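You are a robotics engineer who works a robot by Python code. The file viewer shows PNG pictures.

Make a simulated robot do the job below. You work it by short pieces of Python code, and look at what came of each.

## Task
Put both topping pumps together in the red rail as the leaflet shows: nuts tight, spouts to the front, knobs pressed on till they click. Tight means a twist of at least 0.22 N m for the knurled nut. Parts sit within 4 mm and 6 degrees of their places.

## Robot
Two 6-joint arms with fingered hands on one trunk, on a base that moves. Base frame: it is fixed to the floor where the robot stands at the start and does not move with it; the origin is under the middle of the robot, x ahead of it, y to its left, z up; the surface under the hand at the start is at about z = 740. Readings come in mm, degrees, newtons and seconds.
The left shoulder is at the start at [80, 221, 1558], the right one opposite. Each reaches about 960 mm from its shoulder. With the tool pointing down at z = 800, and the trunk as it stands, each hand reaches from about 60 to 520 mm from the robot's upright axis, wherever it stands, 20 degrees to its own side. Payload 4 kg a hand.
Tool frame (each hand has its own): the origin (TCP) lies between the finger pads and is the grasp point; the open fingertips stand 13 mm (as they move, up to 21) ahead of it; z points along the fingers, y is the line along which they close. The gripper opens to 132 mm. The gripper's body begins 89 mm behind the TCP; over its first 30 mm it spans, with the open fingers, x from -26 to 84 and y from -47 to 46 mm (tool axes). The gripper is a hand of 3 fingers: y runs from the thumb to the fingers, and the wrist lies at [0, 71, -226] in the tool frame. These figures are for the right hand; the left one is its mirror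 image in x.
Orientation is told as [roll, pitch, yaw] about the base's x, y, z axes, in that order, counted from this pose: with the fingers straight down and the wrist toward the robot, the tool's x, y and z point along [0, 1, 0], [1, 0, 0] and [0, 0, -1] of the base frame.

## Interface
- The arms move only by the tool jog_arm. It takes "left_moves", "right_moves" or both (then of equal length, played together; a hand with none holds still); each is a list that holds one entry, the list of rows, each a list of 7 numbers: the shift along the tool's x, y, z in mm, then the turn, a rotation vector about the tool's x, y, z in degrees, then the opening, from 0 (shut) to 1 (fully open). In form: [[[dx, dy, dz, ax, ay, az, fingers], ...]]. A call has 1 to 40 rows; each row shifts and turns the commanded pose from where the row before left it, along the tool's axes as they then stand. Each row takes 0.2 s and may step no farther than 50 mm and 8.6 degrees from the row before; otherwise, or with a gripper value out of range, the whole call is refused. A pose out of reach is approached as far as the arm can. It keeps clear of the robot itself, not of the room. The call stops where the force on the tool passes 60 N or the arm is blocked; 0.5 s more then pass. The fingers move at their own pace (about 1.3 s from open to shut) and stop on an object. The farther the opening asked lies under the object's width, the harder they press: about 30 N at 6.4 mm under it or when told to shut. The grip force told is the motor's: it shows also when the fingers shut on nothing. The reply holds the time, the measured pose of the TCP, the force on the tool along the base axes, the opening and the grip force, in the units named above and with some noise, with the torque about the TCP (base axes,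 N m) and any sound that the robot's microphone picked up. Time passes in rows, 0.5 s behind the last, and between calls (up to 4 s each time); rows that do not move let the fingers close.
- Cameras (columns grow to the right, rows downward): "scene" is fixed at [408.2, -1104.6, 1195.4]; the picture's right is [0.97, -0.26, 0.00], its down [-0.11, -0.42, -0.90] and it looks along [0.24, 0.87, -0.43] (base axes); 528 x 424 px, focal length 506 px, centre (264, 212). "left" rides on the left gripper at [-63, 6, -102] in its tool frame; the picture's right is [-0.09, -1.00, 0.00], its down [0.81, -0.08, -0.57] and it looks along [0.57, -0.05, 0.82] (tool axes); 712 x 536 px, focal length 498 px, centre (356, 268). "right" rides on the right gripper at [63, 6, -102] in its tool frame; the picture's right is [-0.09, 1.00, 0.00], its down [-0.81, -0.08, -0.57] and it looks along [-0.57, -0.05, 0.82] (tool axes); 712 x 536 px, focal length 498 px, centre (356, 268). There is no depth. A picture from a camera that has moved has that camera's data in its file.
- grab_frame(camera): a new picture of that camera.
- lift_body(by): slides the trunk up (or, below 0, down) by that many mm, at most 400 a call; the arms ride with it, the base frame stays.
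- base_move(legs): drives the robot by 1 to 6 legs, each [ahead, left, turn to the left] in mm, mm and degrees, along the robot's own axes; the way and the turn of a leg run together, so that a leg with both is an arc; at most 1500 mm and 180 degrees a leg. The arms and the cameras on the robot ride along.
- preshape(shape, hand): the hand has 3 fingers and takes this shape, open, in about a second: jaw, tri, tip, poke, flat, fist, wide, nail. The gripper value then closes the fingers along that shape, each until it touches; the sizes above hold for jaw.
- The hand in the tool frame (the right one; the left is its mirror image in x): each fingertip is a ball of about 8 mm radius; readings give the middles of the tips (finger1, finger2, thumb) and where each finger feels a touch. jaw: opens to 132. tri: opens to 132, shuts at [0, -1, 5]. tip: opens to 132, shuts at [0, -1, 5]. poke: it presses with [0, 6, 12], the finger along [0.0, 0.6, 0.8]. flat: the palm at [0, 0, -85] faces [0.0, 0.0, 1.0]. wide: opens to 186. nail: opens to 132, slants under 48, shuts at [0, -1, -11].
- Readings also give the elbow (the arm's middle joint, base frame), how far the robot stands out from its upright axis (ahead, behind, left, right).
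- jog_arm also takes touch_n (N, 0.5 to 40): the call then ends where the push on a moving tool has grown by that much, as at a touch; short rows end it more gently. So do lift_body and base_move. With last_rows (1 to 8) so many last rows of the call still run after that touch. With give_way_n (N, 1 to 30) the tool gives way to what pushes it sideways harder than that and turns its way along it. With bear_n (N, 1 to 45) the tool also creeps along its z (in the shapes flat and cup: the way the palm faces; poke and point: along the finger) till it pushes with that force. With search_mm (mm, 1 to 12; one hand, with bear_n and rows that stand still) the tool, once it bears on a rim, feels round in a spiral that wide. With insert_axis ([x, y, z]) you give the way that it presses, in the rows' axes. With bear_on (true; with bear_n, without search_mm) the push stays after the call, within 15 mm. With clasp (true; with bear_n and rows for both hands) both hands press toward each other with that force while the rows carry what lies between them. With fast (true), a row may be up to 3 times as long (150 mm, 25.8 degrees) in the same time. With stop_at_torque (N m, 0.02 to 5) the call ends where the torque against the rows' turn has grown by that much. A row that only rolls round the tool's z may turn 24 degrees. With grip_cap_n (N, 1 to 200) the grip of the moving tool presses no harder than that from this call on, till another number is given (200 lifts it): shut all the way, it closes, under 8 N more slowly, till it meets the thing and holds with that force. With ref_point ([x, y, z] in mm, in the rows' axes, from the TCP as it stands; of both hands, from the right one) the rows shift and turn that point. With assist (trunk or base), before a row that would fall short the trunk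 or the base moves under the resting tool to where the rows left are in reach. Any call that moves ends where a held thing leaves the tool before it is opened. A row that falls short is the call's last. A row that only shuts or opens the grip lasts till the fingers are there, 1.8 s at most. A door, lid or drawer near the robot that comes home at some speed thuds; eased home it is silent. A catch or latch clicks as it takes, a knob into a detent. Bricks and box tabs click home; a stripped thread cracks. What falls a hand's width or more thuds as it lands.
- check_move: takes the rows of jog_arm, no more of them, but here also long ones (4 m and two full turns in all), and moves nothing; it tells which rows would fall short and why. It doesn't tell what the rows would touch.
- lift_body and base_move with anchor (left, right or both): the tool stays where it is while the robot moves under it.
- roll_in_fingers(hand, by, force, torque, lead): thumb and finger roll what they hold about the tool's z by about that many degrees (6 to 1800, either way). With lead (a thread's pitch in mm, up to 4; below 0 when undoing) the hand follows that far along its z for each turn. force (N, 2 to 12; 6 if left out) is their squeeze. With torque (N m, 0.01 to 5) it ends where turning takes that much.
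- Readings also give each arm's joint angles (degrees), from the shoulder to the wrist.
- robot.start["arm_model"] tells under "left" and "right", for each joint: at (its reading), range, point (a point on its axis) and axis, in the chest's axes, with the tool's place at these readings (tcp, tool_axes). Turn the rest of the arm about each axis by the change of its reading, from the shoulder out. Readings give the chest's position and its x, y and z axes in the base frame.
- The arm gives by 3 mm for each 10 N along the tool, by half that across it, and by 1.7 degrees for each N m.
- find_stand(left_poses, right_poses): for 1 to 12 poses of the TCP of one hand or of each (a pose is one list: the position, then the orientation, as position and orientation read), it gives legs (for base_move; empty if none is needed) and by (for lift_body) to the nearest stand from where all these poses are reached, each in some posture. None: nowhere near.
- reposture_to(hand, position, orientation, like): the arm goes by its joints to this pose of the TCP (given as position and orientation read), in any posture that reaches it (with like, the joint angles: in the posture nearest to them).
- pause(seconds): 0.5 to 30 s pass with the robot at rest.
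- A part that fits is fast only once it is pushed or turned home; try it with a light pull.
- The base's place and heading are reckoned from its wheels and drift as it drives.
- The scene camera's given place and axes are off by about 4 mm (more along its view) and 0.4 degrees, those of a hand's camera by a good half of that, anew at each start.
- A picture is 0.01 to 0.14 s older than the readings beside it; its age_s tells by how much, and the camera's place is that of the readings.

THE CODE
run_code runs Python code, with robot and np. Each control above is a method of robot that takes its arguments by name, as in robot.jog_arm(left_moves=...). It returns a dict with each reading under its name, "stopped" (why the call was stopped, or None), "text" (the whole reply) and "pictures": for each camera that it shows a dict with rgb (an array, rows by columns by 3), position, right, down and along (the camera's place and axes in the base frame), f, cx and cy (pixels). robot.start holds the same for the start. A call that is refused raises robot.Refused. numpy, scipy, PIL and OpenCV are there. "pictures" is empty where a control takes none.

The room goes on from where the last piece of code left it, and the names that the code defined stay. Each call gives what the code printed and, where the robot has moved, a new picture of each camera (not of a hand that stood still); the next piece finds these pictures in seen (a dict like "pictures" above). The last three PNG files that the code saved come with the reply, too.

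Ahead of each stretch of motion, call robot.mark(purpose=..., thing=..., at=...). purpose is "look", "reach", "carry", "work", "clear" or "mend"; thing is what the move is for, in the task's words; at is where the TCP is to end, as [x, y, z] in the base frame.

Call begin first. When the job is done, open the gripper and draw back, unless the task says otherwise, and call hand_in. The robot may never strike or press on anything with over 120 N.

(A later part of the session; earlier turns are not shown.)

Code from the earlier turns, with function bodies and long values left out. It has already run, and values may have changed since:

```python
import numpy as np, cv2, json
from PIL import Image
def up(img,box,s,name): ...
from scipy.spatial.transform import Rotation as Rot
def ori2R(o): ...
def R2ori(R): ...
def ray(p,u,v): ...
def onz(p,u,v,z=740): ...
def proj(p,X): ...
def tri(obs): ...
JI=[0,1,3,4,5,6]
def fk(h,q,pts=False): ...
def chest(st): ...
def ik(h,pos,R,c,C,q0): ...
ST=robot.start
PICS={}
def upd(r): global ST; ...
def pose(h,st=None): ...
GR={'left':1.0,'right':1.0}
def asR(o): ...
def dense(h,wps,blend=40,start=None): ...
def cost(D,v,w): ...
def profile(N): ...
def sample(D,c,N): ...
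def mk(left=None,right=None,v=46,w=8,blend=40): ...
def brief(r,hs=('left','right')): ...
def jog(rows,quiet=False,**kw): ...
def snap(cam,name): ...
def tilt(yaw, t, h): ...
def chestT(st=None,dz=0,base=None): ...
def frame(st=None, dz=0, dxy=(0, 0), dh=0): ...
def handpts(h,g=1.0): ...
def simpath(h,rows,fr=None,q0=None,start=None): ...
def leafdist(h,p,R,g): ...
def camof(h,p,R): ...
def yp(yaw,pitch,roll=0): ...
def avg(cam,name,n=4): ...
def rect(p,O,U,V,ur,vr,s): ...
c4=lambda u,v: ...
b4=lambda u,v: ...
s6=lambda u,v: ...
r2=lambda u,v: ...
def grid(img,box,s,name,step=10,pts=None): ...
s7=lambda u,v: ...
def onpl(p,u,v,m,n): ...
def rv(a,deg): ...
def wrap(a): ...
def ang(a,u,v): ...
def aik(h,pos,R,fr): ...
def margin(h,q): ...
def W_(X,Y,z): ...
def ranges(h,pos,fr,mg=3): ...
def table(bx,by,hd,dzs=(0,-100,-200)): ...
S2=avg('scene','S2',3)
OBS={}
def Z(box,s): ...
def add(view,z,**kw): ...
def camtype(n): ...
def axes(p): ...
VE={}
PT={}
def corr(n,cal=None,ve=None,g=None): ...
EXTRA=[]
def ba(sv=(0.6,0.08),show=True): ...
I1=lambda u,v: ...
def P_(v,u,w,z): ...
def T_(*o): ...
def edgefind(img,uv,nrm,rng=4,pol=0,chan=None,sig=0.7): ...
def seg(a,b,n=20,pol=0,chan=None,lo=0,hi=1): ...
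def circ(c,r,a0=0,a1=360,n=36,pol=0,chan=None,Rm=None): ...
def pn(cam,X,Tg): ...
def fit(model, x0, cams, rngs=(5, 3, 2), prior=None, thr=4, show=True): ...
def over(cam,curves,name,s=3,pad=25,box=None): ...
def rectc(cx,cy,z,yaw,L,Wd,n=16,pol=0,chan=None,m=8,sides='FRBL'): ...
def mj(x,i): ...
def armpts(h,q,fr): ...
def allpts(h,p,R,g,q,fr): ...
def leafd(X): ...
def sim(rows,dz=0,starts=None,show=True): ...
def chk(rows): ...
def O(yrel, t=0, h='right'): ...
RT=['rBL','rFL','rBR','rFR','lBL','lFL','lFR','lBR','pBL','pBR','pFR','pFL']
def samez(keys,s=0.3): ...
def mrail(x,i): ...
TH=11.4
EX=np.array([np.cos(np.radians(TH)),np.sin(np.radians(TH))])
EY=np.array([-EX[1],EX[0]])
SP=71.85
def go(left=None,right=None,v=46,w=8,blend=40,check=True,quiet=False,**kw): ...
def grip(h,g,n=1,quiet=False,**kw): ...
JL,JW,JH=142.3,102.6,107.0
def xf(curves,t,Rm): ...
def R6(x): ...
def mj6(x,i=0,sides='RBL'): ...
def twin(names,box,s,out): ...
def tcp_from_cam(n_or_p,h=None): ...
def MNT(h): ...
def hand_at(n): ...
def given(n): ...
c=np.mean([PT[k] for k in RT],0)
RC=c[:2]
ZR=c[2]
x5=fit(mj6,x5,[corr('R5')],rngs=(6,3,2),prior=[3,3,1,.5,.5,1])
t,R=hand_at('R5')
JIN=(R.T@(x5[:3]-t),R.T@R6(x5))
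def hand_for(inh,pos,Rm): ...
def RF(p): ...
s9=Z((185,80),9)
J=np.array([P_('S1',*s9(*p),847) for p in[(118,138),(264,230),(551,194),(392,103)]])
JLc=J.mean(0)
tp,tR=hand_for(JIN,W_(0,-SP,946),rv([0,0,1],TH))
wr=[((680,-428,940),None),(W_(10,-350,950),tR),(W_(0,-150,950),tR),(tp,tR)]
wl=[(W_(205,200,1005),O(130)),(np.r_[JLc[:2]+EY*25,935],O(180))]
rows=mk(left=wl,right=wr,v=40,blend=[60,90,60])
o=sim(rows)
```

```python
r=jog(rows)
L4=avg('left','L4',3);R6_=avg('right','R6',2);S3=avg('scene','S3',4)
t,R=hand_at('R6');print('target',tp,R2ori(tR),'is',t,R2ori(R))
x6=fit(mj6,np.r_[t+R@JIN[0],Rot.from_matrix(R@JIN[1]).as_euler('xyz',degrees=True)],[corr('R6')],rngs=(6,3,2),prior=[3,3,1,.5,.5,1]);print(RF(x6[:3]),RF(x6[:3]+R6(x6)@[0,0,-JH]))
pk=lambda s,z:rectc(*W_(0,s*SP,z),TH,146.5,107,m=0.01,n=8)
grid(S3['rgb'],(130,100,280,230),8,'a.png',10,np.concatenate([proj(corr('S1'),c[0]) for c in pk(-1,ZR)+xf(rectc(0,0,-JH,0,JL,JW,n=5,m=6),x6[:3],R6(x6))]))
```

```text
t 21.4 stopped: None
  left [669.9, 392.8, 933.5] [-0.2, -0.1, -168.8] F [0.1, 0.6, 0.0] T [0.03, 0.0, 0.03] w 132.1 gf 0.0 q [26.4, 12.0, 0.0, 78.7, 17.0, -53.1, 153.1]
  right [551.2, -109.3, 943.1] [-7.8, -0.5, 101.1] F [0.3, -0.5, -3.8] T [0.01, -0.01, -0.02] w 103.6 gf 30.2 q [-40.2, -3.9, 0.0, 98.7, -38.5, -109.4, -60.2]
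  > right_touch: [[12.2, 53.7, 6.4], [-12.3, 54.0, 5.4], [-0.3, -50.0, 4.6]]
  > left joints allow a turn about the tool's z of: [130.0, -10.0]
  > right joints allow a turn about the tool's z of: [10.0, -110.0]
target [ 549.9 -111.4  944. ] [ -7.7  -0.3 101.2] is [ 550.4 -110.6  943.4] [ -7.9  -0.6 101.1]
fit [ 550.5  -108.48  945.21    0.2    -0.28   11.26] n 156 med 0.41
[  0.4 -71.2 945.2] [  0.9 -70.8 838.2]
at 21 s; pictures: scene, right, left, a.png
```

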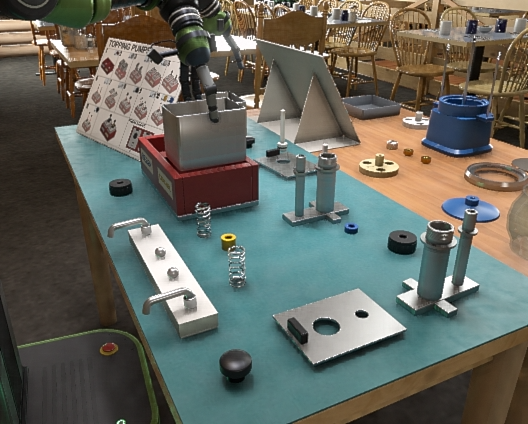

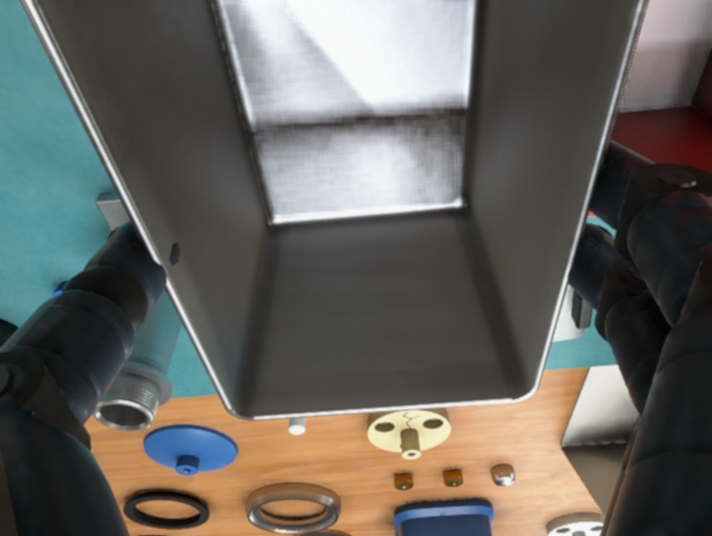

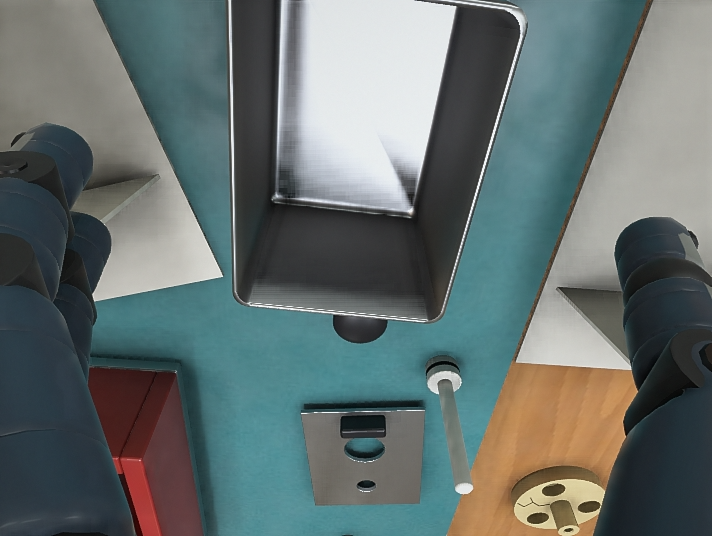

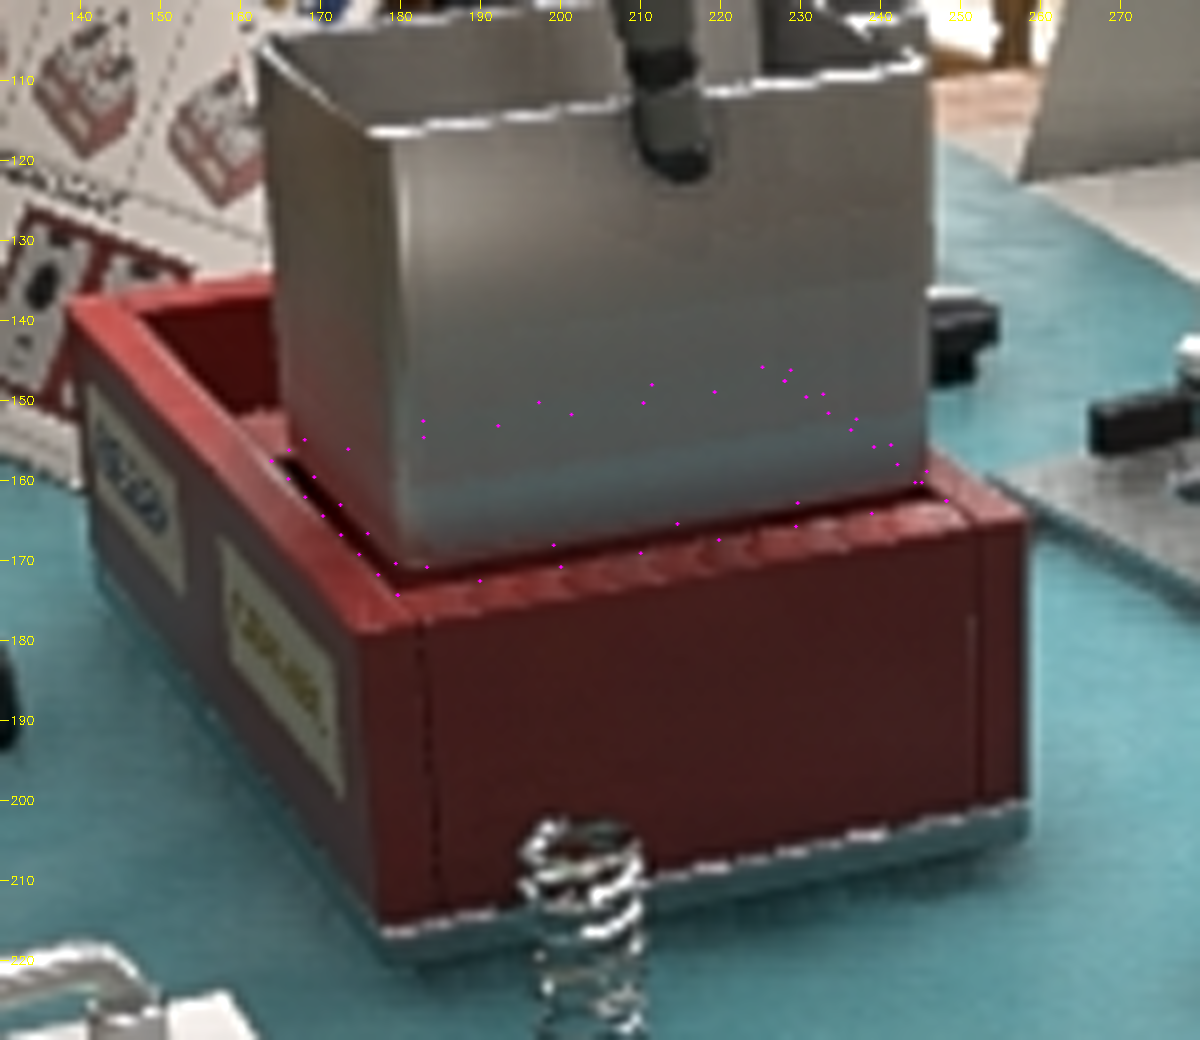

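```python
def rel(h,dX=0,dY=0,dz=0,base=None):
    p=pose(h)[0] if base is None else base;return p+np.r_[dX*EX+dY*EY,dz]
r=go(right=[(rel('right',-.6,-.8,-4),None),(rel('right',-.6,-.8,-88),None)],v=5,blend=0,touch_n=7)
print(RF(pose('right')[0]))
```

```text
t 22.7 stopped: stopped in row 4 (right hand): the force on the tool changed by as much as was asked; the commanded pose now lies on the row's line, as far along as the tool got
  right [551.3, -113.9, 940.6] [-7.8, -0.4, 101.1] F [0.0, 1.2, -4.2] T [-0.02, -0.05, 0.01] w 101.8 gf 29.7 q [-40.0, -4.0, 0.0, 98.3, -38.5, -108.9, -60.1]
  > right_touch: [[11.4, 54.6, 5.9], [-12.3, 53.4, 6.3], [0.0, -50.0, 6.2]]
  > right joints allow a turn about the tool's z of: [10.0, -100.0]
  > stopped in row 4 (right hand): the force on the tool changed by as much as was asked; the commanded pose now lies on the row's line, as far along as the tool got
[  0.1 -76.7 940.6]
at 23 s; pictures: scene, right
```

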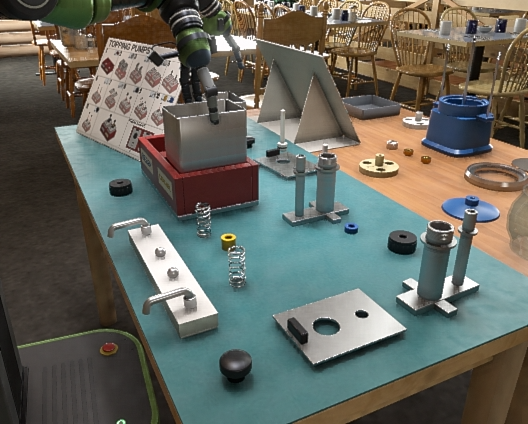

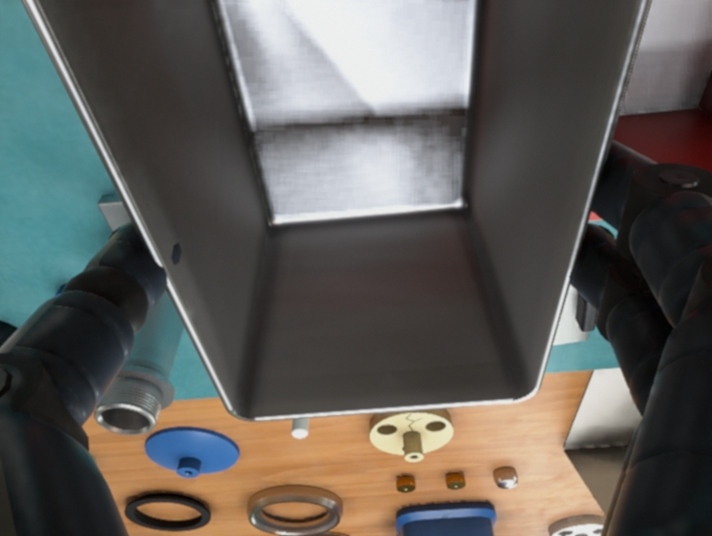

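```python
R7=avg('right','R7',2);S4=avg('scene','S4',4)
def cmdpose(h):
    r=robot.check_move(**{h+'_moves':[[[0,0,0,0,0,0,GR[h]]]]});return r
r=cmdpose('right');print(r.keys(),r['text'])
p,R=pose('right');print([p+R@np.array(t) for t in ST['right_fingertips']])
with np.printoptions(precision=2):
  for n in ['R6','R7']:
    h=camtype(n);st=PICS[n]['st'];t,R=tcp_from_cam(n);t2,R2_=pose(h,st);c,C=frame(st);T,A=fk(h,st[h+'_joint angles'])
    print(n,'read',RF(t2),'cam',RF(t),R2ori(R),'fk',RF(c+C@T),st['chest position'],st['chest axes'])
t,R=hand_at('R7')
x7=fit(mj6,np.r_[t+R@JIN[0],Rot.from_matrix(R@JIN[1]).as_euler('xyz',degrees=True)],[corr('R7')],rngs=(6,3,2),prior=[3,3,1,.5,.5,1]);print(RF(x7[:3]),RF(x7[:3]+R6(x7)@[0,0,-JH]))
twin(['R6','R7'],(80,340,680,536),2.2,'a.png')
twin(['S3','S4'],(150,135,270,190),10,'b.png')
```

```text
dict_keys(['stopped', 'text', 'every row is in reach', 'right fingertips at the last pose, as now bent (base frame)', 'pictures']) every row is in reach
right fingertips at the last pose, as now bent (base frame): [[527.0, -56.0, 934.0], [551.0, -51.0, 937.0], [561.0, -165.0, 935.0]]
[array([529. , -57.8, 933.7]), array([552.8, -53.3, 937.2]), array([ 563.3, -167.5,  935.5])]
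R6 read [  0.9  -72.15 943.1 ] cam [ -0.89 -74.03 943.52] [ -7.94  -0.61 101.1 ] fk [  0.3  -72.42 944.24] [164.5, -94.4, 1559.6] [[0.9943, 0.1053, -0.0155], [-0.1054, 0.9944, -0.0008], [0.0154, 0.0025, 0.9999]]
R7 read [  0.09 -76.68 940.6 ] cam [  0.21 -75.22 940.8 ] [ -7.83  -0.38 101.05] fk [  0.68 -74.31 941.06] [165.0, -94.7, 1559.5] [[0.9943, 0.1053, -0.0158], [-0.1053, 0.9944, -0.0006], [0.0156, 0.0022, 0.9999]]
fit [ 551.37 -110.45  942.83   -0.11   -0.2    11.18] n 158 med 0.46
[  0.8 -73.3 942.8] [  1.2 -73.5 835.8]
at 23 s; pictures: scene, a.png, b.png
```

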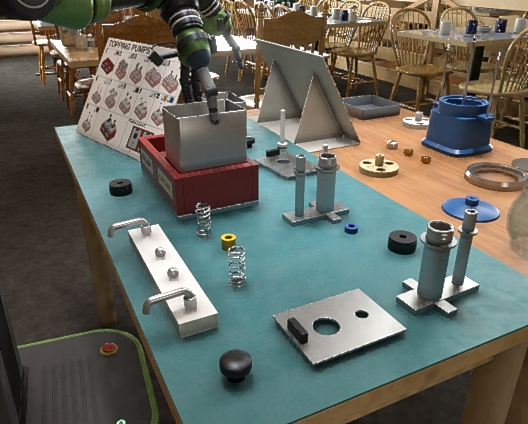

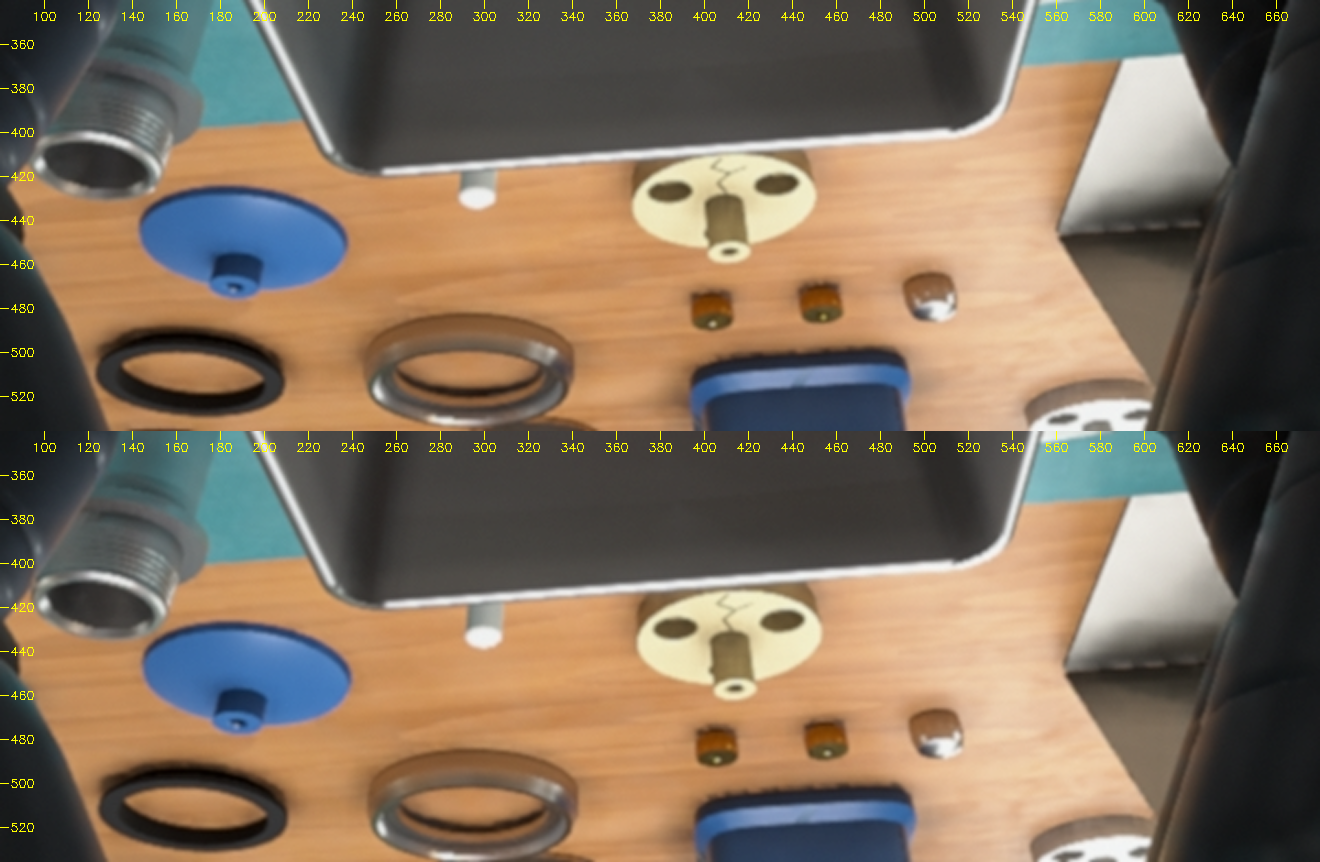

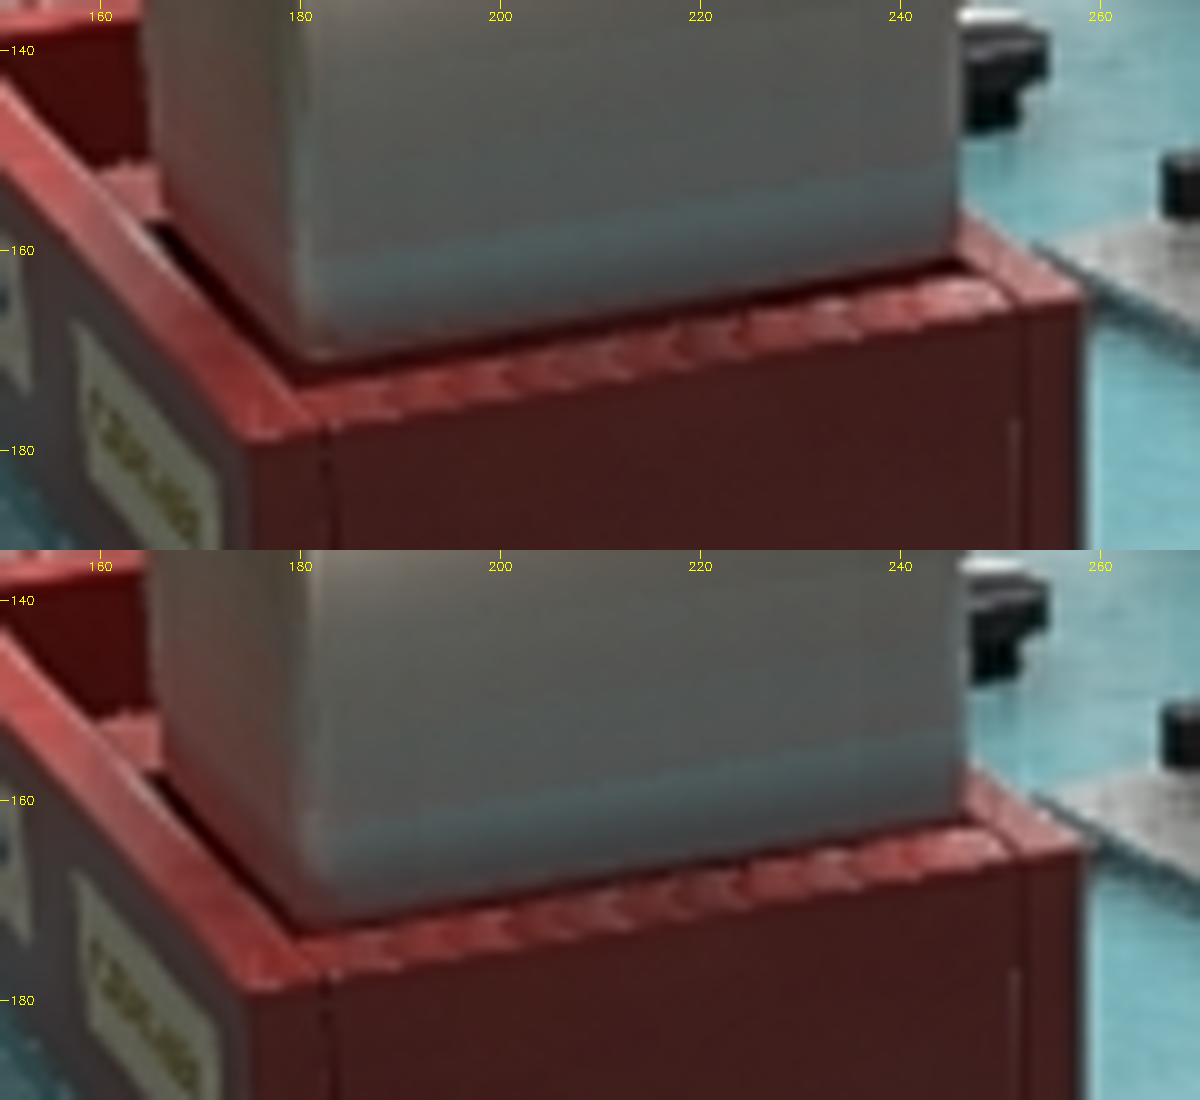

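```python
WMIX=0.0
def hand_at(n):
    h=camtype(n);t,R=tcp_from_cam(n);t2,R2_=pose(h,PICS[n].get('st',robot.start));w=WMIX
    return t*(1-w)+t2*w,Rot.from_matrix([R,R2_]).mean([1-w,w]).as_matrix()
def flowtest(a,b,pts):
    ga,gb=[cv2.cvtColor(PICS[n]['rgb'],cv2.COLOR_RGB2GRAY) for n in(a,b)]
    p0=np.float32([[u-.5,v-.5] for u,v,z in pts]);p1,ok,_=cv2.calcOpticalFlowPyrLK(ga,gb,p0,None,winSize=(21,21),maxLevel=2)
    for (u,v,z),q in zip(pts,p1+.5): print((proj(corr(b),onz(corr(a),u,v,z))-q).round(2),end=' ')
    print()
pts=[(127,420,865),(187,470,762),(297,430,850),(411,454,780),(403,484,750),(453,481,750),(502,478,750),(563,445,742),(103,198,749)]
for WMIX in(0,1): flowtest('R6','R7',pts)
WMIX=0.0
for sv in((0.6,.08),(0.15,.02)):
    VE.clear();ba(sv,show=False)
VE.clear();ba((0.3,.04))
c=np.mean([PT[k] for k in RT],0);print('rail',c);RC=c[:2];ZR=c[2]
for n in('R6','R7'):
    t,R=hand_at(n);x7=fit(mj6,np.r_[t+R@JIN[0],Rot.from_matrix(R@JIN[1]).as_euler('xyz',degrees=True)],[corr(n)],rngs=(6,3,2),prior=[3,3,1,.5,.5,1]);print(RF(x7[:3]),RF(x7[:3]+R6(x7)@[0,0,-JH]))
def rrect(cx,cy,z,yaw,L,Wd,r):
    a=np.radians(np.arange(0,360,3));P=np.stack([np.sign(np.cos(a+1e-6))*(L/2-r)+r*np.cos(a),np.sign(np.sin(a+1e-6))*(Wd/2-r)+r*np.sin(a),0*a],1);return P@rv([0,0,1],yaw).T+[cx,cy,z]
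cs=corr('S1');cs['rgb']=S4['rgb']
for z in(850,880,920):
    uv=proj(cs,rrect(*W_(0,-SP,z),TH,JL,JW,7));l=uv[uv[:,0].argmin()];rr=uv[uv[:,0].argmax()]
    print(z,l,rr,edgefind(cs['rgb'],np.array([l,rr]),np.array([[1.,0],[1,0]]),3)[0].round(2).tolist())
for z in(780,800,815):
    uv=proj(cs,[np.r_[PT['rFL'][:2],z],np.r_[PT['rBR'][:2],z]]);print('rail',uv.tolist(),edgefind(cs['rgb'],uv,np.array([[1.,0],[1,0]]),3)[0].round(2).tolist())
```

```text
[-1.2 -0.9] [-0.3 -0.3] [-0.9 -0.8] [-0.2  0. ] [0.  0.1] [0.1 0.2] [0.  0.3] [0.3 0.3] [-0.8 -1.3] 
[ 4.5 -0.2] [ 2.3 -0.4] [ 3.6 -0.6] [ 2.2 -0.4] [ 1.8 -0.5] [ 1.8 -0.5] [ 1.5 -0.5] [ 1.6 -0.5] [4.1 0. ] 
cost 46.1 {'scene': array([ 0.83, -1.4 ,  0.68, -0.29, -0.1 ,  0.04]), 'left': array([-1.42,  0.01, -1.48, -0.03, -0.25,  0.08]), 'right': array([-0.92, -1.57, -2.45, -0.1 ,  0.2 ,  0.04]), 'drift': array([0.21, 3.62, 0.06])}
L1 8 rms 0.12 worst nut8 [-0.19  0.2 ] [-0.01 -0.09 -0.13 -0.01  0.01 -0.01]
L2 4 rms 0.19 worst nut8 [ 0.29 -0.17] [-0.03  0.11  0.21  0.01 -0.02  0.01]
L3 14 rms 0.13 worst rFR [-0.06  0.34] [ 0.03  0.   -0.06 -0.   -0.01 -0.01]
R0 1 rms 0.02 worst lid2 [ 0.03 -0.01] [ 0.03  0.01  0.01  0.   -0.    0.  ]
R1 26 rms 0.29 worst f2a [1.22 0.51] [-0.02  0.1   0.15  0.03  0.01 -0.01]
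R2 16 rms 0.24 worst f2a [-0.68 -0.45] [ 0.19 -0.01 -0.26 -0.02 -0.02  0.02]
R3 7 rms 0.19 worst tab1n [ 0.06 -0.32] [-0.2  -0.12  0.08 -0.01  0.01 -0.01]
S1 39 rms 0.35 worst ft1 [-0.19 -0.87] 
rail [536.  -38.6 833.4]
fit [ 550.02 -109.58  945.52    0.27   -0.46   11.3 ] n 156 med 0.41
[ -0.3 -72.4 945.5] [  0.6 -71.9 838.5]
fit [ 551.34 -110.1   943.05   -0.09   -0.34   11.21] n 158 med 0.49
[  0.9 -73.2 943.1] [  1.6 -73.3 836.1]
850 [165.4 151. ] [245.6 154.2] [-3.5, 1.14]
880 [164.1 137.2] [245.4 140.1] [0.47, 2.24]
920 [162.4 118.2] [245.  120.8] [0.56, 1.69]
rail [[140.33501632122355, 159.11255528892636], [258.7851121953453, 188.42298634461486]] [-0.19, -0.18]
rail [[139.43126801601076, 151.19181207157075], [258.7284169794794, 179.52248224223092]] [1.61, -0.15]
rail [[138.74485177031977, 145.1758375010184], [258.68527180735157, 172.74918090354217]] [-2.16, -0.12]
at 23 s; pictures: none, as the robot has not moved
```

```python
HP={}
def refresh(h):
    P0=robot.grab_frame(camera=h)['pictures'][h];t,R=tcp_from_cam(P0,h);t2,R2_=np.array(ST[h+'_position'],float),ori2R(ST[h+'_orientation']);w=.2
    HP[h]=(id(ST),t*(1-w)+t2*w,Rot.from_matrix([R,R2_]).mean([1-w,w]).as_matrix())
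def pose(h,st=None):
    if st is not None: return np.array(st[h+'_position'],float),ori2R(st[h+'_orientation'])
    if h not in HP or HP[h][0]!=id(ST): refresh(h)
    return HP[h][1].copy(),HP[h][2].copy()
WMIX=0.2
def brief(r,hs=('left','right')):
    print('t',r['t'],'stopped:',r['stopped'])
    for h in hs:
        p,R=pose(h)
        print(' ',h,p,'rail',RF(p),R2ori(R),'F',r[h+'_force'],'T',r[h+'_torque'],'w',r[h+'_grip_width'],'gf',r[h+'_gripper_force'],'q',np.round(r[h+'_joint angles'])[JI].astype(int).tolist())
    known=('t:','left_','right_','trunk travel','robot x','stands out','chest ','left joints','right joints','stopped in')
    for l in r['text'].split('\n'):
        if not l.startswith(known) or '_touch' in l: print('  >',l)
r=go(right=[(rel('right',-1.9,1.3,0),None),(rel('right',-1.9,1.3,-85),None)],v=5,blend=0,touch_n=8)
```

```text
t 24.0 stopped: stopped in row 4 (right hand): the force on the tool changed by as much as was asked; the commanded pose now lies on the row's line, as far along as the tool got
  right [ 548.6 -112.1  940.1] rail [ -2.2 -74.6 940.1] [ -7.8  -0.4 101.2] F [0.0, 0.3, -3.3] T [0.0, -0.02, 0.02] w 100.8 gf 30.6 q [-40, -4, 98, -39, -109, -60]
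  > right_touch: [[12.6, 55.5, 6.3], [-12.7, 54.8, 6.1], [0.5, -48.4, 5.0]]
at 24 s; pictures: scene
```

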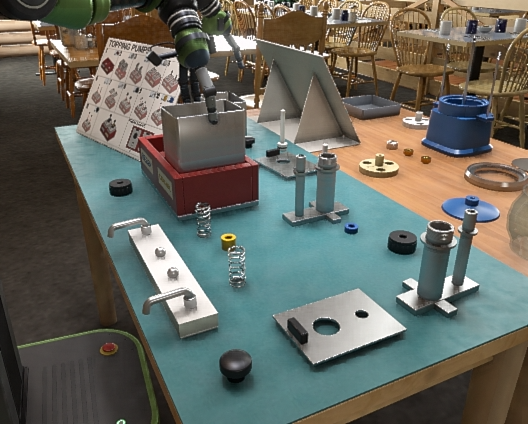

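```python
R8=avg('right','R8',2);S5=avg('scene','S5',6)
t,R=hand_at('R8');x7=fit(mj6,np.r_[t+R@JIN[0],Rot.from_matrix(R@JIN[1]).as_euler('xyz',degrees=True)],[corr('R8')],rngs=(10,6,3,2),prior=[3,3,1,1,1,1]);print(RF(x7[:3]),RF(x7[:3]+R6(x7)@[0,0,-JH]))
twin(['R5','R8'],(20,100,700,440),1.9,'a.png')
twin(['S4','S5'],(150,135,270,190),10,'b.png')
cs=corr('S1');cs['rgb']=S5['rgb']
for z in(850,865,880,900,920):
    uv=proj(cs,rrect(*W_(0,-SP,z),TH,JL,JW,7));l=uv[uv[:,0].argmin()];rr=uv[uv[:,0].argmax()]
    print(z,l,rr,edgefind(cs['rgb'],np.array([l,rr]),np.array([[1.,0],[1,0]]),3)[0].round(2).tolist())
cr=corr('R8');over(cr,pk(1,ZR)+pk(-1,ZR)+pk(1,755.5),'c.png',6,box=(560,60,712,260))
print(ST['right_fingertips'])
```

```text
fit [ 548.25 -109.08  943.25   -0.21    0.06   11.11] n 158 med 0.43
[ -1.9 -71.5 943.2] [ -2.  -71.9 836.2]
850 [165.4 151. ] [245.6 154.2] [-1.28, -0.5]
865 [164.7 144.2] [245.5 147.2] [-1.08, 0.2]
880 [164.1 137.2] [245.4 140.1] [-1.08, -0.33]
900 [163.2 127.8] [245.2 130.6] [-0.93, 1.74]
920 [162.4 118.2] [245.  120.8] [-1.01, 1.76]
[[12.8, 59.6, 5.9], [-11.9, 60.0, 6.5], [-0.2, -53.7, 4.1]]
at 24 s; pictures: a.png, b.png, c.png
```

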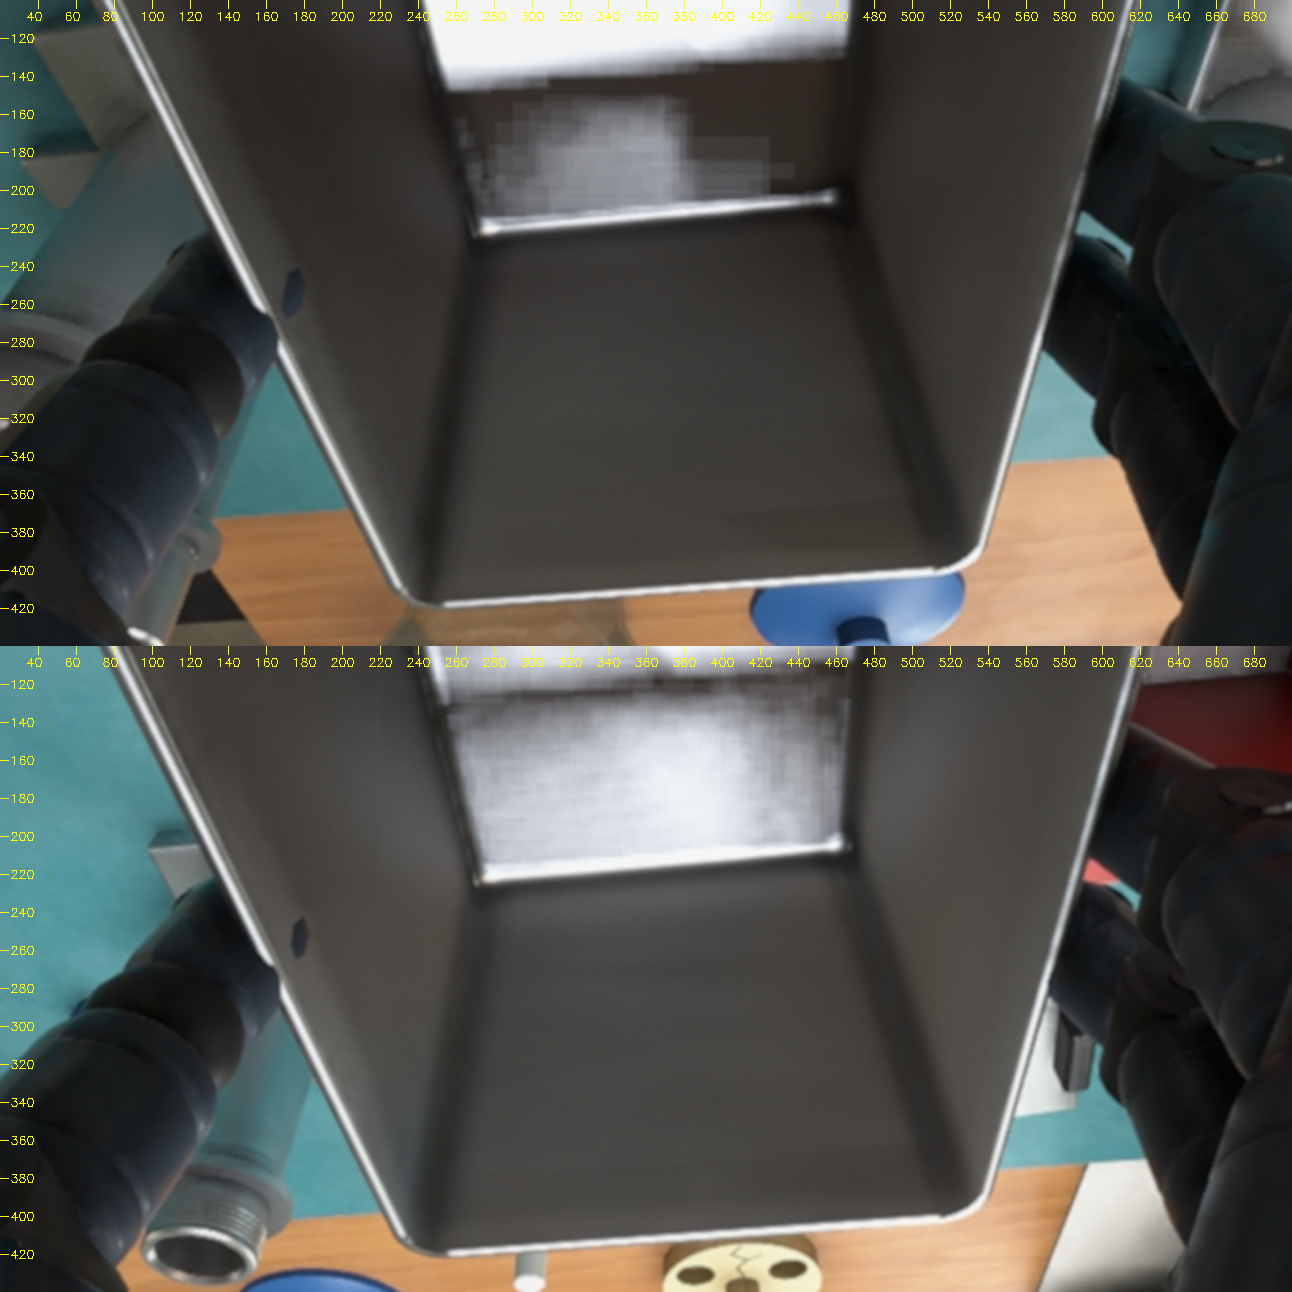

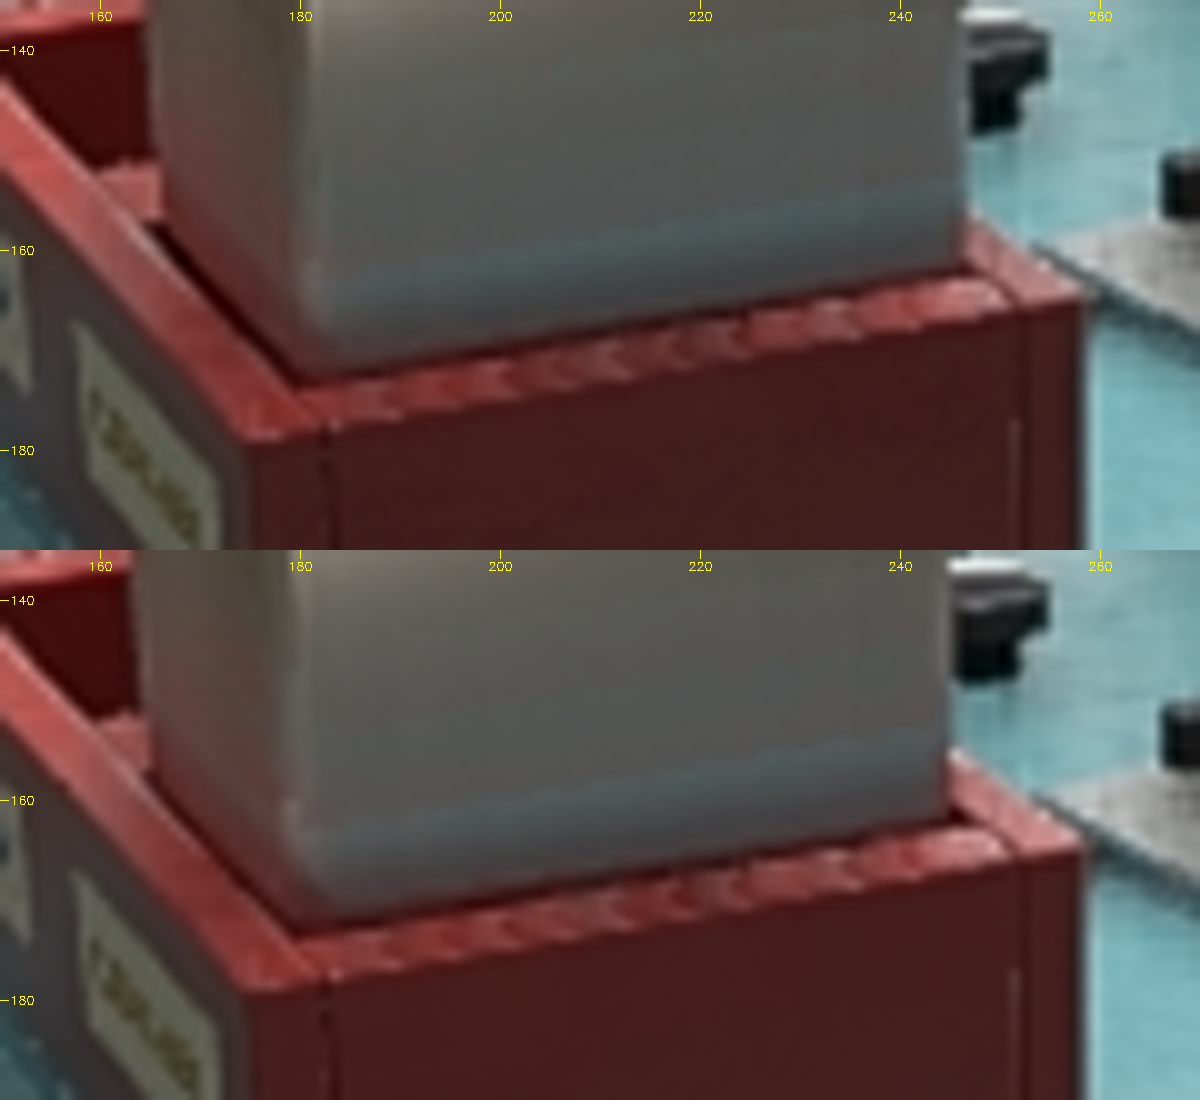

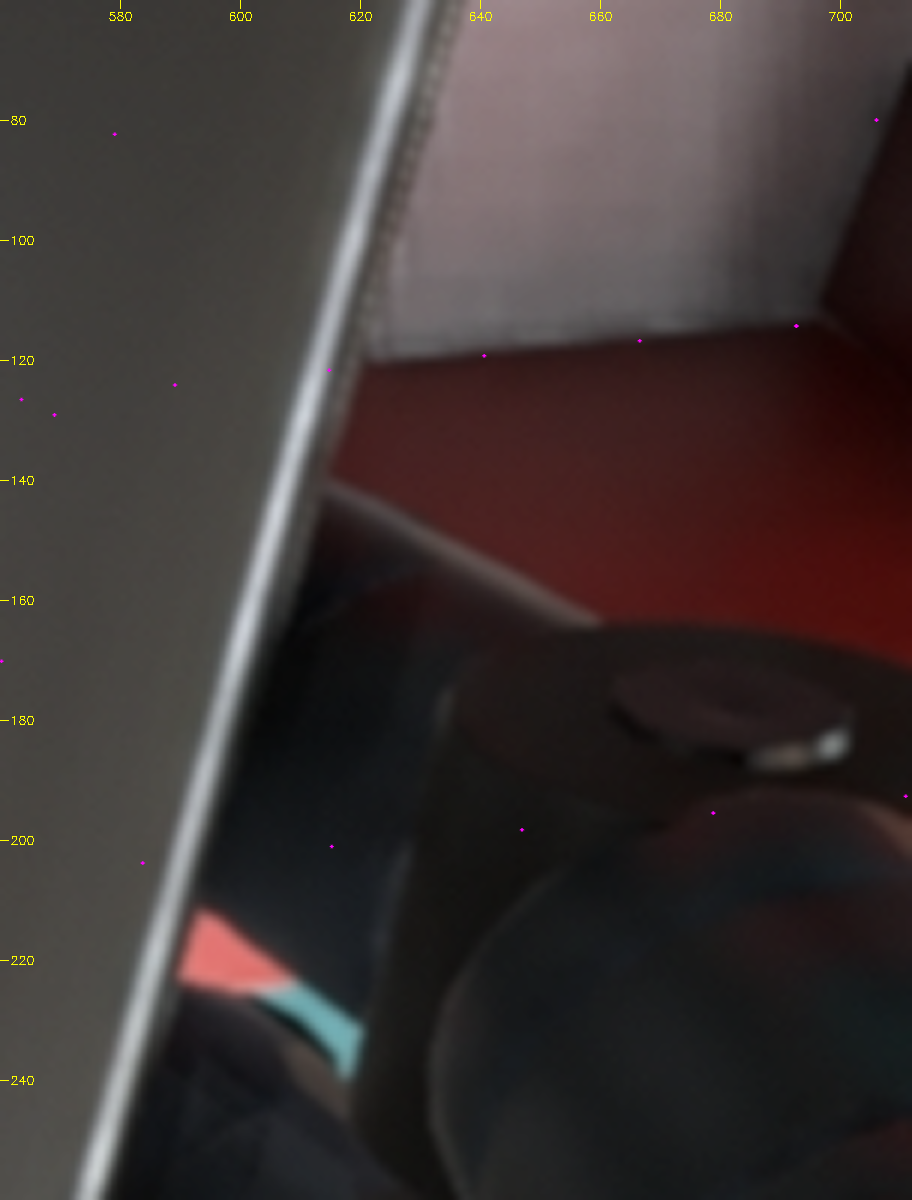

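```python
def crops(items,s,out,half=20):
    T=[]
    for n,u,v in items:
        im=cv2.copyMakeBorder(PICS[n]['rgb'],half,half,half,half,cv2.BORDER_CONSTANT);u=int(round(u));v=int(round(v))
        c=im[v:v+2*half,u:u+2*half].astype(float);c=np.clip((c-c.min())/(np.percentile(c,99.5)-c.min()+1e-6),0,1)**.8*255
        c=cv2.resize(c.astype(np.uint8),None,fx=s,fy=s,interpolation=cv2.INTER_CUBIC)
        cv2.putText(c,f'{n} {u},{v}',(3,14),0,.5,(255,255,0),1);m=half*s
        for d in(-1,1): cv2.line(c,(m+d*8,m),(m+d*16,m),(255,0,255),1);cv2.line(c,(m,m+d*8),(m,m+d*16),(255,0,255),1)
        T.append(c)
    while len(T)%4: T.append(np.zeros_like(T[0]))
    Image.fromarray(np.concatenate([np.concatenate(T[i:i+4],1) for i in range(0,len(T),4)],0)).save(out)
crops([('R6',694,108),('R7',697,112),('R8',697,112),('R8',98,206),('R6',96,200),('R7',99,203),('R8',298,434),('R8',128,423),('L4',181,368),('L4',464,488),('L4',301,410),('L4',425,407),('L4',314,505),('L4',421,503),('L4',366,486),('L4',121,458)],8,'a.png')
print(proj(corr('R8'),PT['f2b']),proj(corr('R8'),PT['cyl2']),proj(corr('L4'),PT['rBL']),proj(corr('L4'),PT['plLtop']))
```

```text
[153.3 202.4] [121.8 422.7] [141.9 460.2] [464.4 488.3]
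at 24 s; pictures: a.png
```

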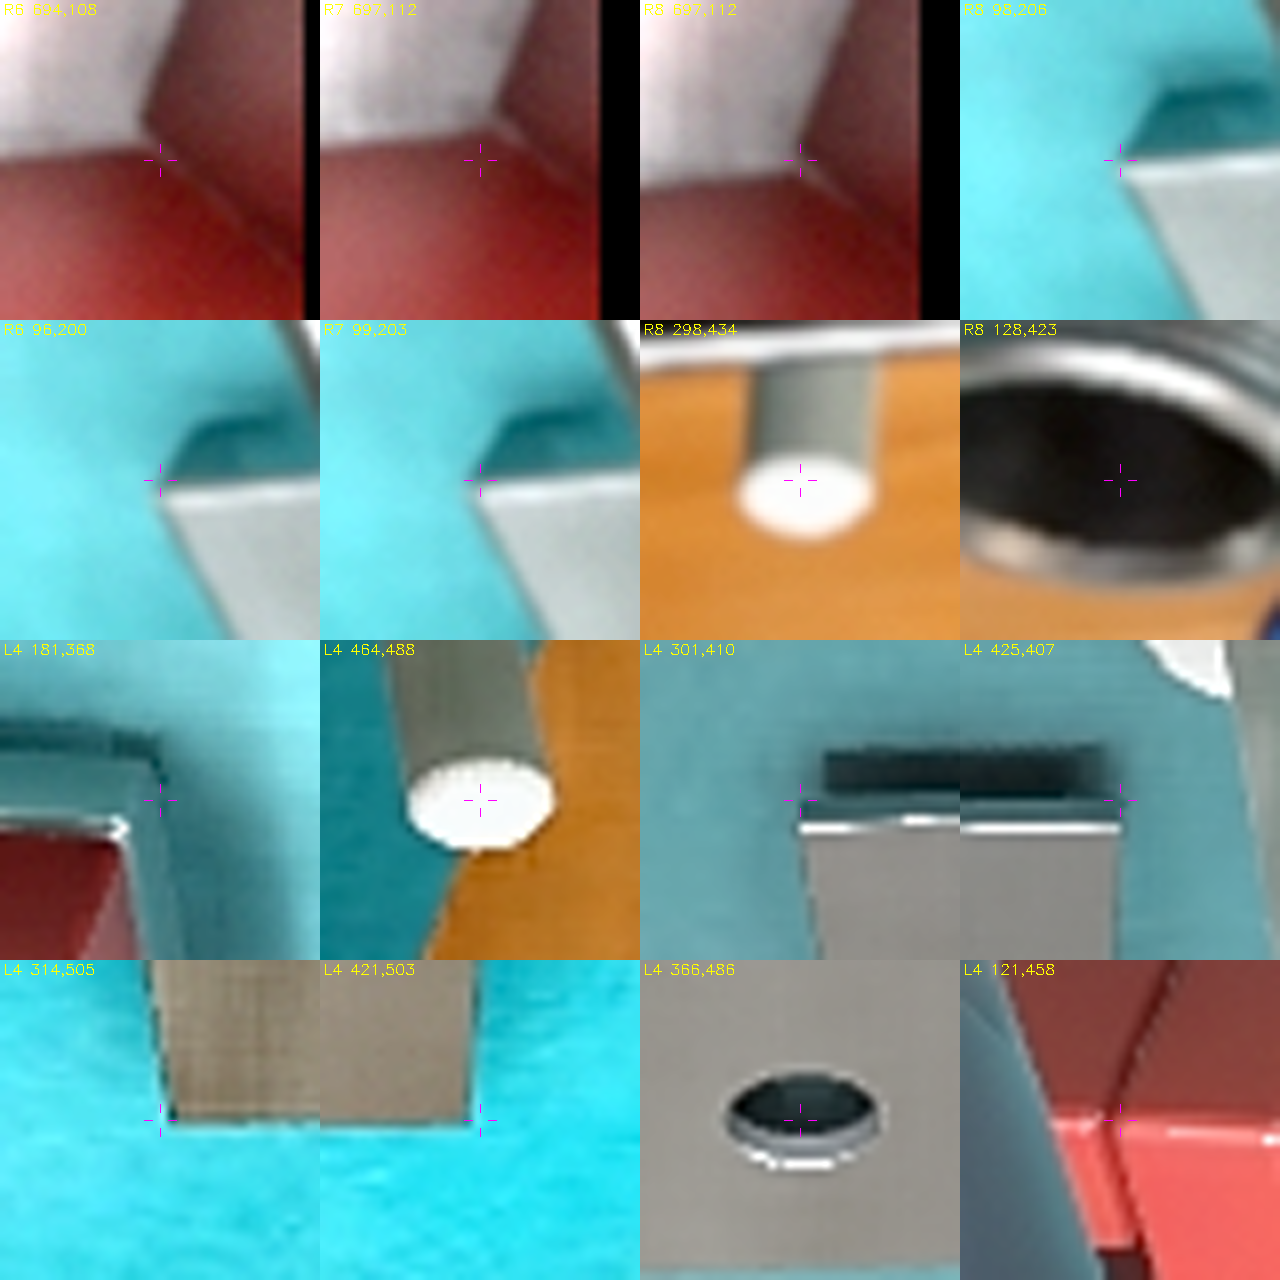

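```python
add('R6',I1,lBLf=(691.5,106.0),f2a=(95.8,201.1));add('R7',I1,lBLf=(698.5,107.8),f2a=(98.3,203.9));add('R8',I1,lBLf=(696.1,113),f2a=(98.2,206.6),plRtop=(298.8,435.9))
add('S1',s6,plRtop=(1351,385));add('L4',I1,plLtop=(464.1,488.4),lidLa=(301,413.3),lidLs=(366.3,486.3),lidLc=(315.7,505.2));add('S1',s9,lidLa=(620,718),lidLc=(920,872));del OBS['lidLs']
crops([('R1',533.5,217.5),('R2',675,14.5),('R1',584,214),('L4',142,460),('R8',125,421),('R1',593.5,392),('R3',609,173),('R3',601,201)],8,'a.png')
def below(D):
    a=D['lBLf']-D['lBL'];return [(a[:2]@EX)/.5,(a[:2]@EY+.3)/.5,(D['lBLf'][2]-(D['lBL'][2]-77.5))/.7]
EXTRA.append(below)
VE.clear();N_=ba((0.5,.08))
c=np.mean([PT[k] for k in RT],0);print('rail',c);RC=c[:2];ZR=c[2]
for n in('R6','R7','R8'):
    t,R=hand_at(n);x7=fit(mj6,np.r_[t+R@JIN[0],Rot.from_matrix(R@JIN[1]).as_euler('xyz',degrees=True)],[corr(n)],rngs=(10,6,3,2),prior=[3,3,1,.5,.5,1]);print(RF(x7[:3]),RF(x7[:3]+R6(x7)@[0,0,-JH]))
```

```text
cost 45.7 {'scene': array([ 1.48, -0.88, -1.18, -0.28, -0.13,  0.03]), 'left': array([-1.74,  0.12, -2.33, -0.01, -0.2 ,  0.02]), 'right': array([-0.73, -0.83, -2.65, -0.07,  0.08,  0.06]), 'drift': array([-0.02,  2.88,  0.1 ])}
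L1 8 rms 0.11 worst nut8 [-0.22  0.23] [ 0.   -0.06 -0.18 -0.01  0.03 -0.01]
L2 4 rms 0.17 worst nut8 [ 0.31 -0.19] [-0.16  0.1   0.21 -0.   -0.04  0.05]
L3 14 rms 0.14 worst rFR [-0.06  0.33] [ 0.05  0.19 -0.11  0.01 -0.02 -0.04]
L4 3 rms 0.05 worst lidLc [-0.09 -0.06] [-0.   -0.02  0.04 -0.   -0.   -0.01]
R0 1 rms 0.05 worst lid2 [0.07 0.02] [ 0.15 -0.01  0.08 -0.   -0.02  0.  ]
R1 26 rms 0.27 worst f2a [1.07 0.5 ] [-0.16  0.11  0.23  0.05  0.06 -0.01]
R2 16 rms 0.22 worst f2a [-0.56 -0.43] [ 0.18 -0.11 -0.4  -0.04 -0.04  0.05]
R3 7 rms 0.17 worst tab1n [ 0.13 -0.28] [-0.41  0.02 -0.04  0.01  0.04 -0.02]
R6 2 rms 0.12 worst f2a [0.06 0.2 ] [ 0.33 -0.04  0.03 -0.03 -0.05  0.02]
R7 2 rms 0.08 worst f2a [-0.04 -0.13] [-0.05 -0.02  0.01  0.02  0.01 -0.03]
R8 3 rms 0.05 worst plRtop [0.01 0.09] [ 0.05 -0.15  0.12 -0.02 -0.02 -0.02]
S1 42 rms 0.34 worst pFR [0.03 0.86] 
rail [535.8 -38.  833.2]
fit [ 551.06 -109.24  946.12    0.14   -0.43   11.24] n 156 med 0.42
[  0.9 -72.9 946.1] [  1.7 -72.6 839.1]
fit [ 551.68 -110.47  943.6    -0.14   -0.28   11.1 ] n 159 med 0.49
[  1.2 -74.2 943.6] [  1.8 -74.4 836.6]
fit [ 548.65 -109.34  944.     -0.29    0.07   11.  ] n 157 med 0.45
[ -1.5 -72.5 944. ] [ -1.7 -73.  837. ]
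at 24 s; pictures: a.png
```

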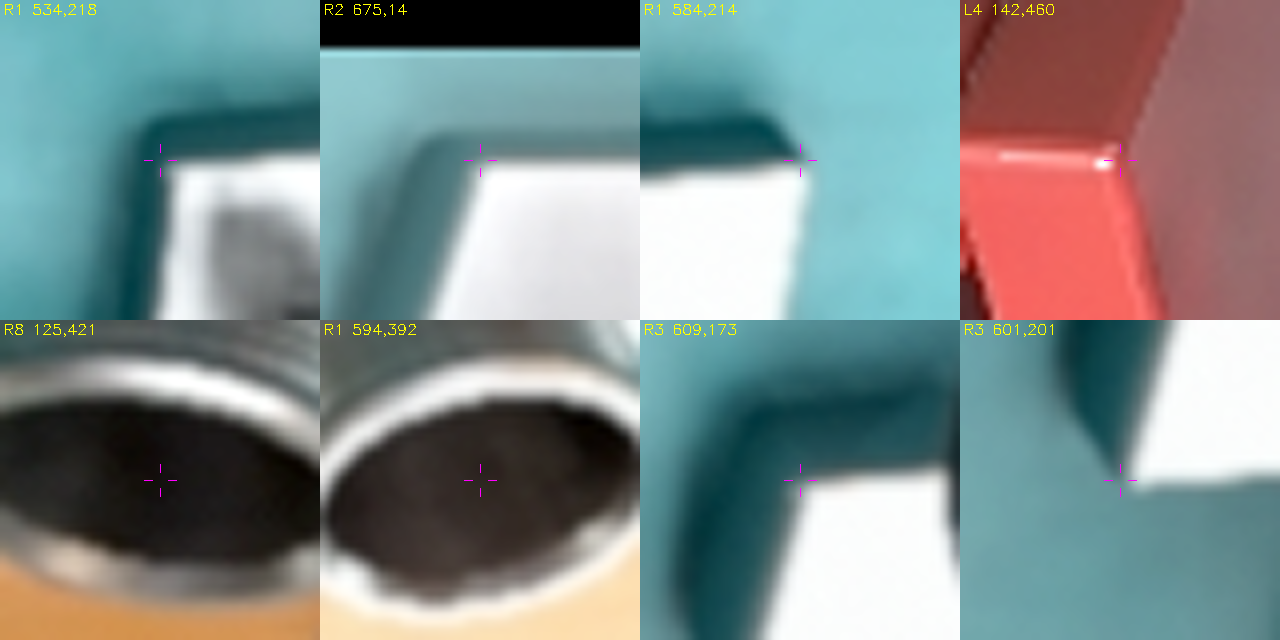

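```python
print(RF(PT['lBLf']),RF(PT['lBL']),RF(PT['lFL']),RF(PT['pFR']),RF(PT['pBR']))
def down_axis(h): return [float(x) for x in pose(h)[1].T@np.array([0,0,-1.])]
p,R=pose('right')
r=go(right=[(rel('right',1.4,1.4,0),rv([0,0,1],.3)@R),(rel('right',1.4,1.4,-85),None)],v=5,blend=0,touch_n=8)
if r['stopped'] and pose('right')[0][2]>925:
    r=jog({'right':[[0,0,0,0,0,0,GR['right']]]*2},bear_n=6,search_mm=4,insert_axis=down_axis('right'))
```

```text
[ 73.4 125.7 755.7] [ 73.6 125.8 833.2] [-73.1 125.6 833.1] [ -73.5 -126.1  833.4] [  73.4 -125.2  833.1]
t 28.7 stopped: stopped in row 20 (right hand): the force on the tool changed by as much as was asked; the commanded pose now lies on the row's line, as far along as the tool got
  right [ 551.6 -109.5  859.8] rail [  1.3 -73.3 859.8] [ -7.7  -0.4 101.6] F [-0.3, 0.1, -2.8] T [-0.12, -0.04, 0.0] w 101.0 gf 30.0 q [-40, -2, 82, -37, -98, -52]
  > right_touch: [[12.0, 54.2, 5.8], [-12.3, 54.0, 6.5], [-0.2, -49.7, 5.1]]
at 29 s; pictures: scene, right
```

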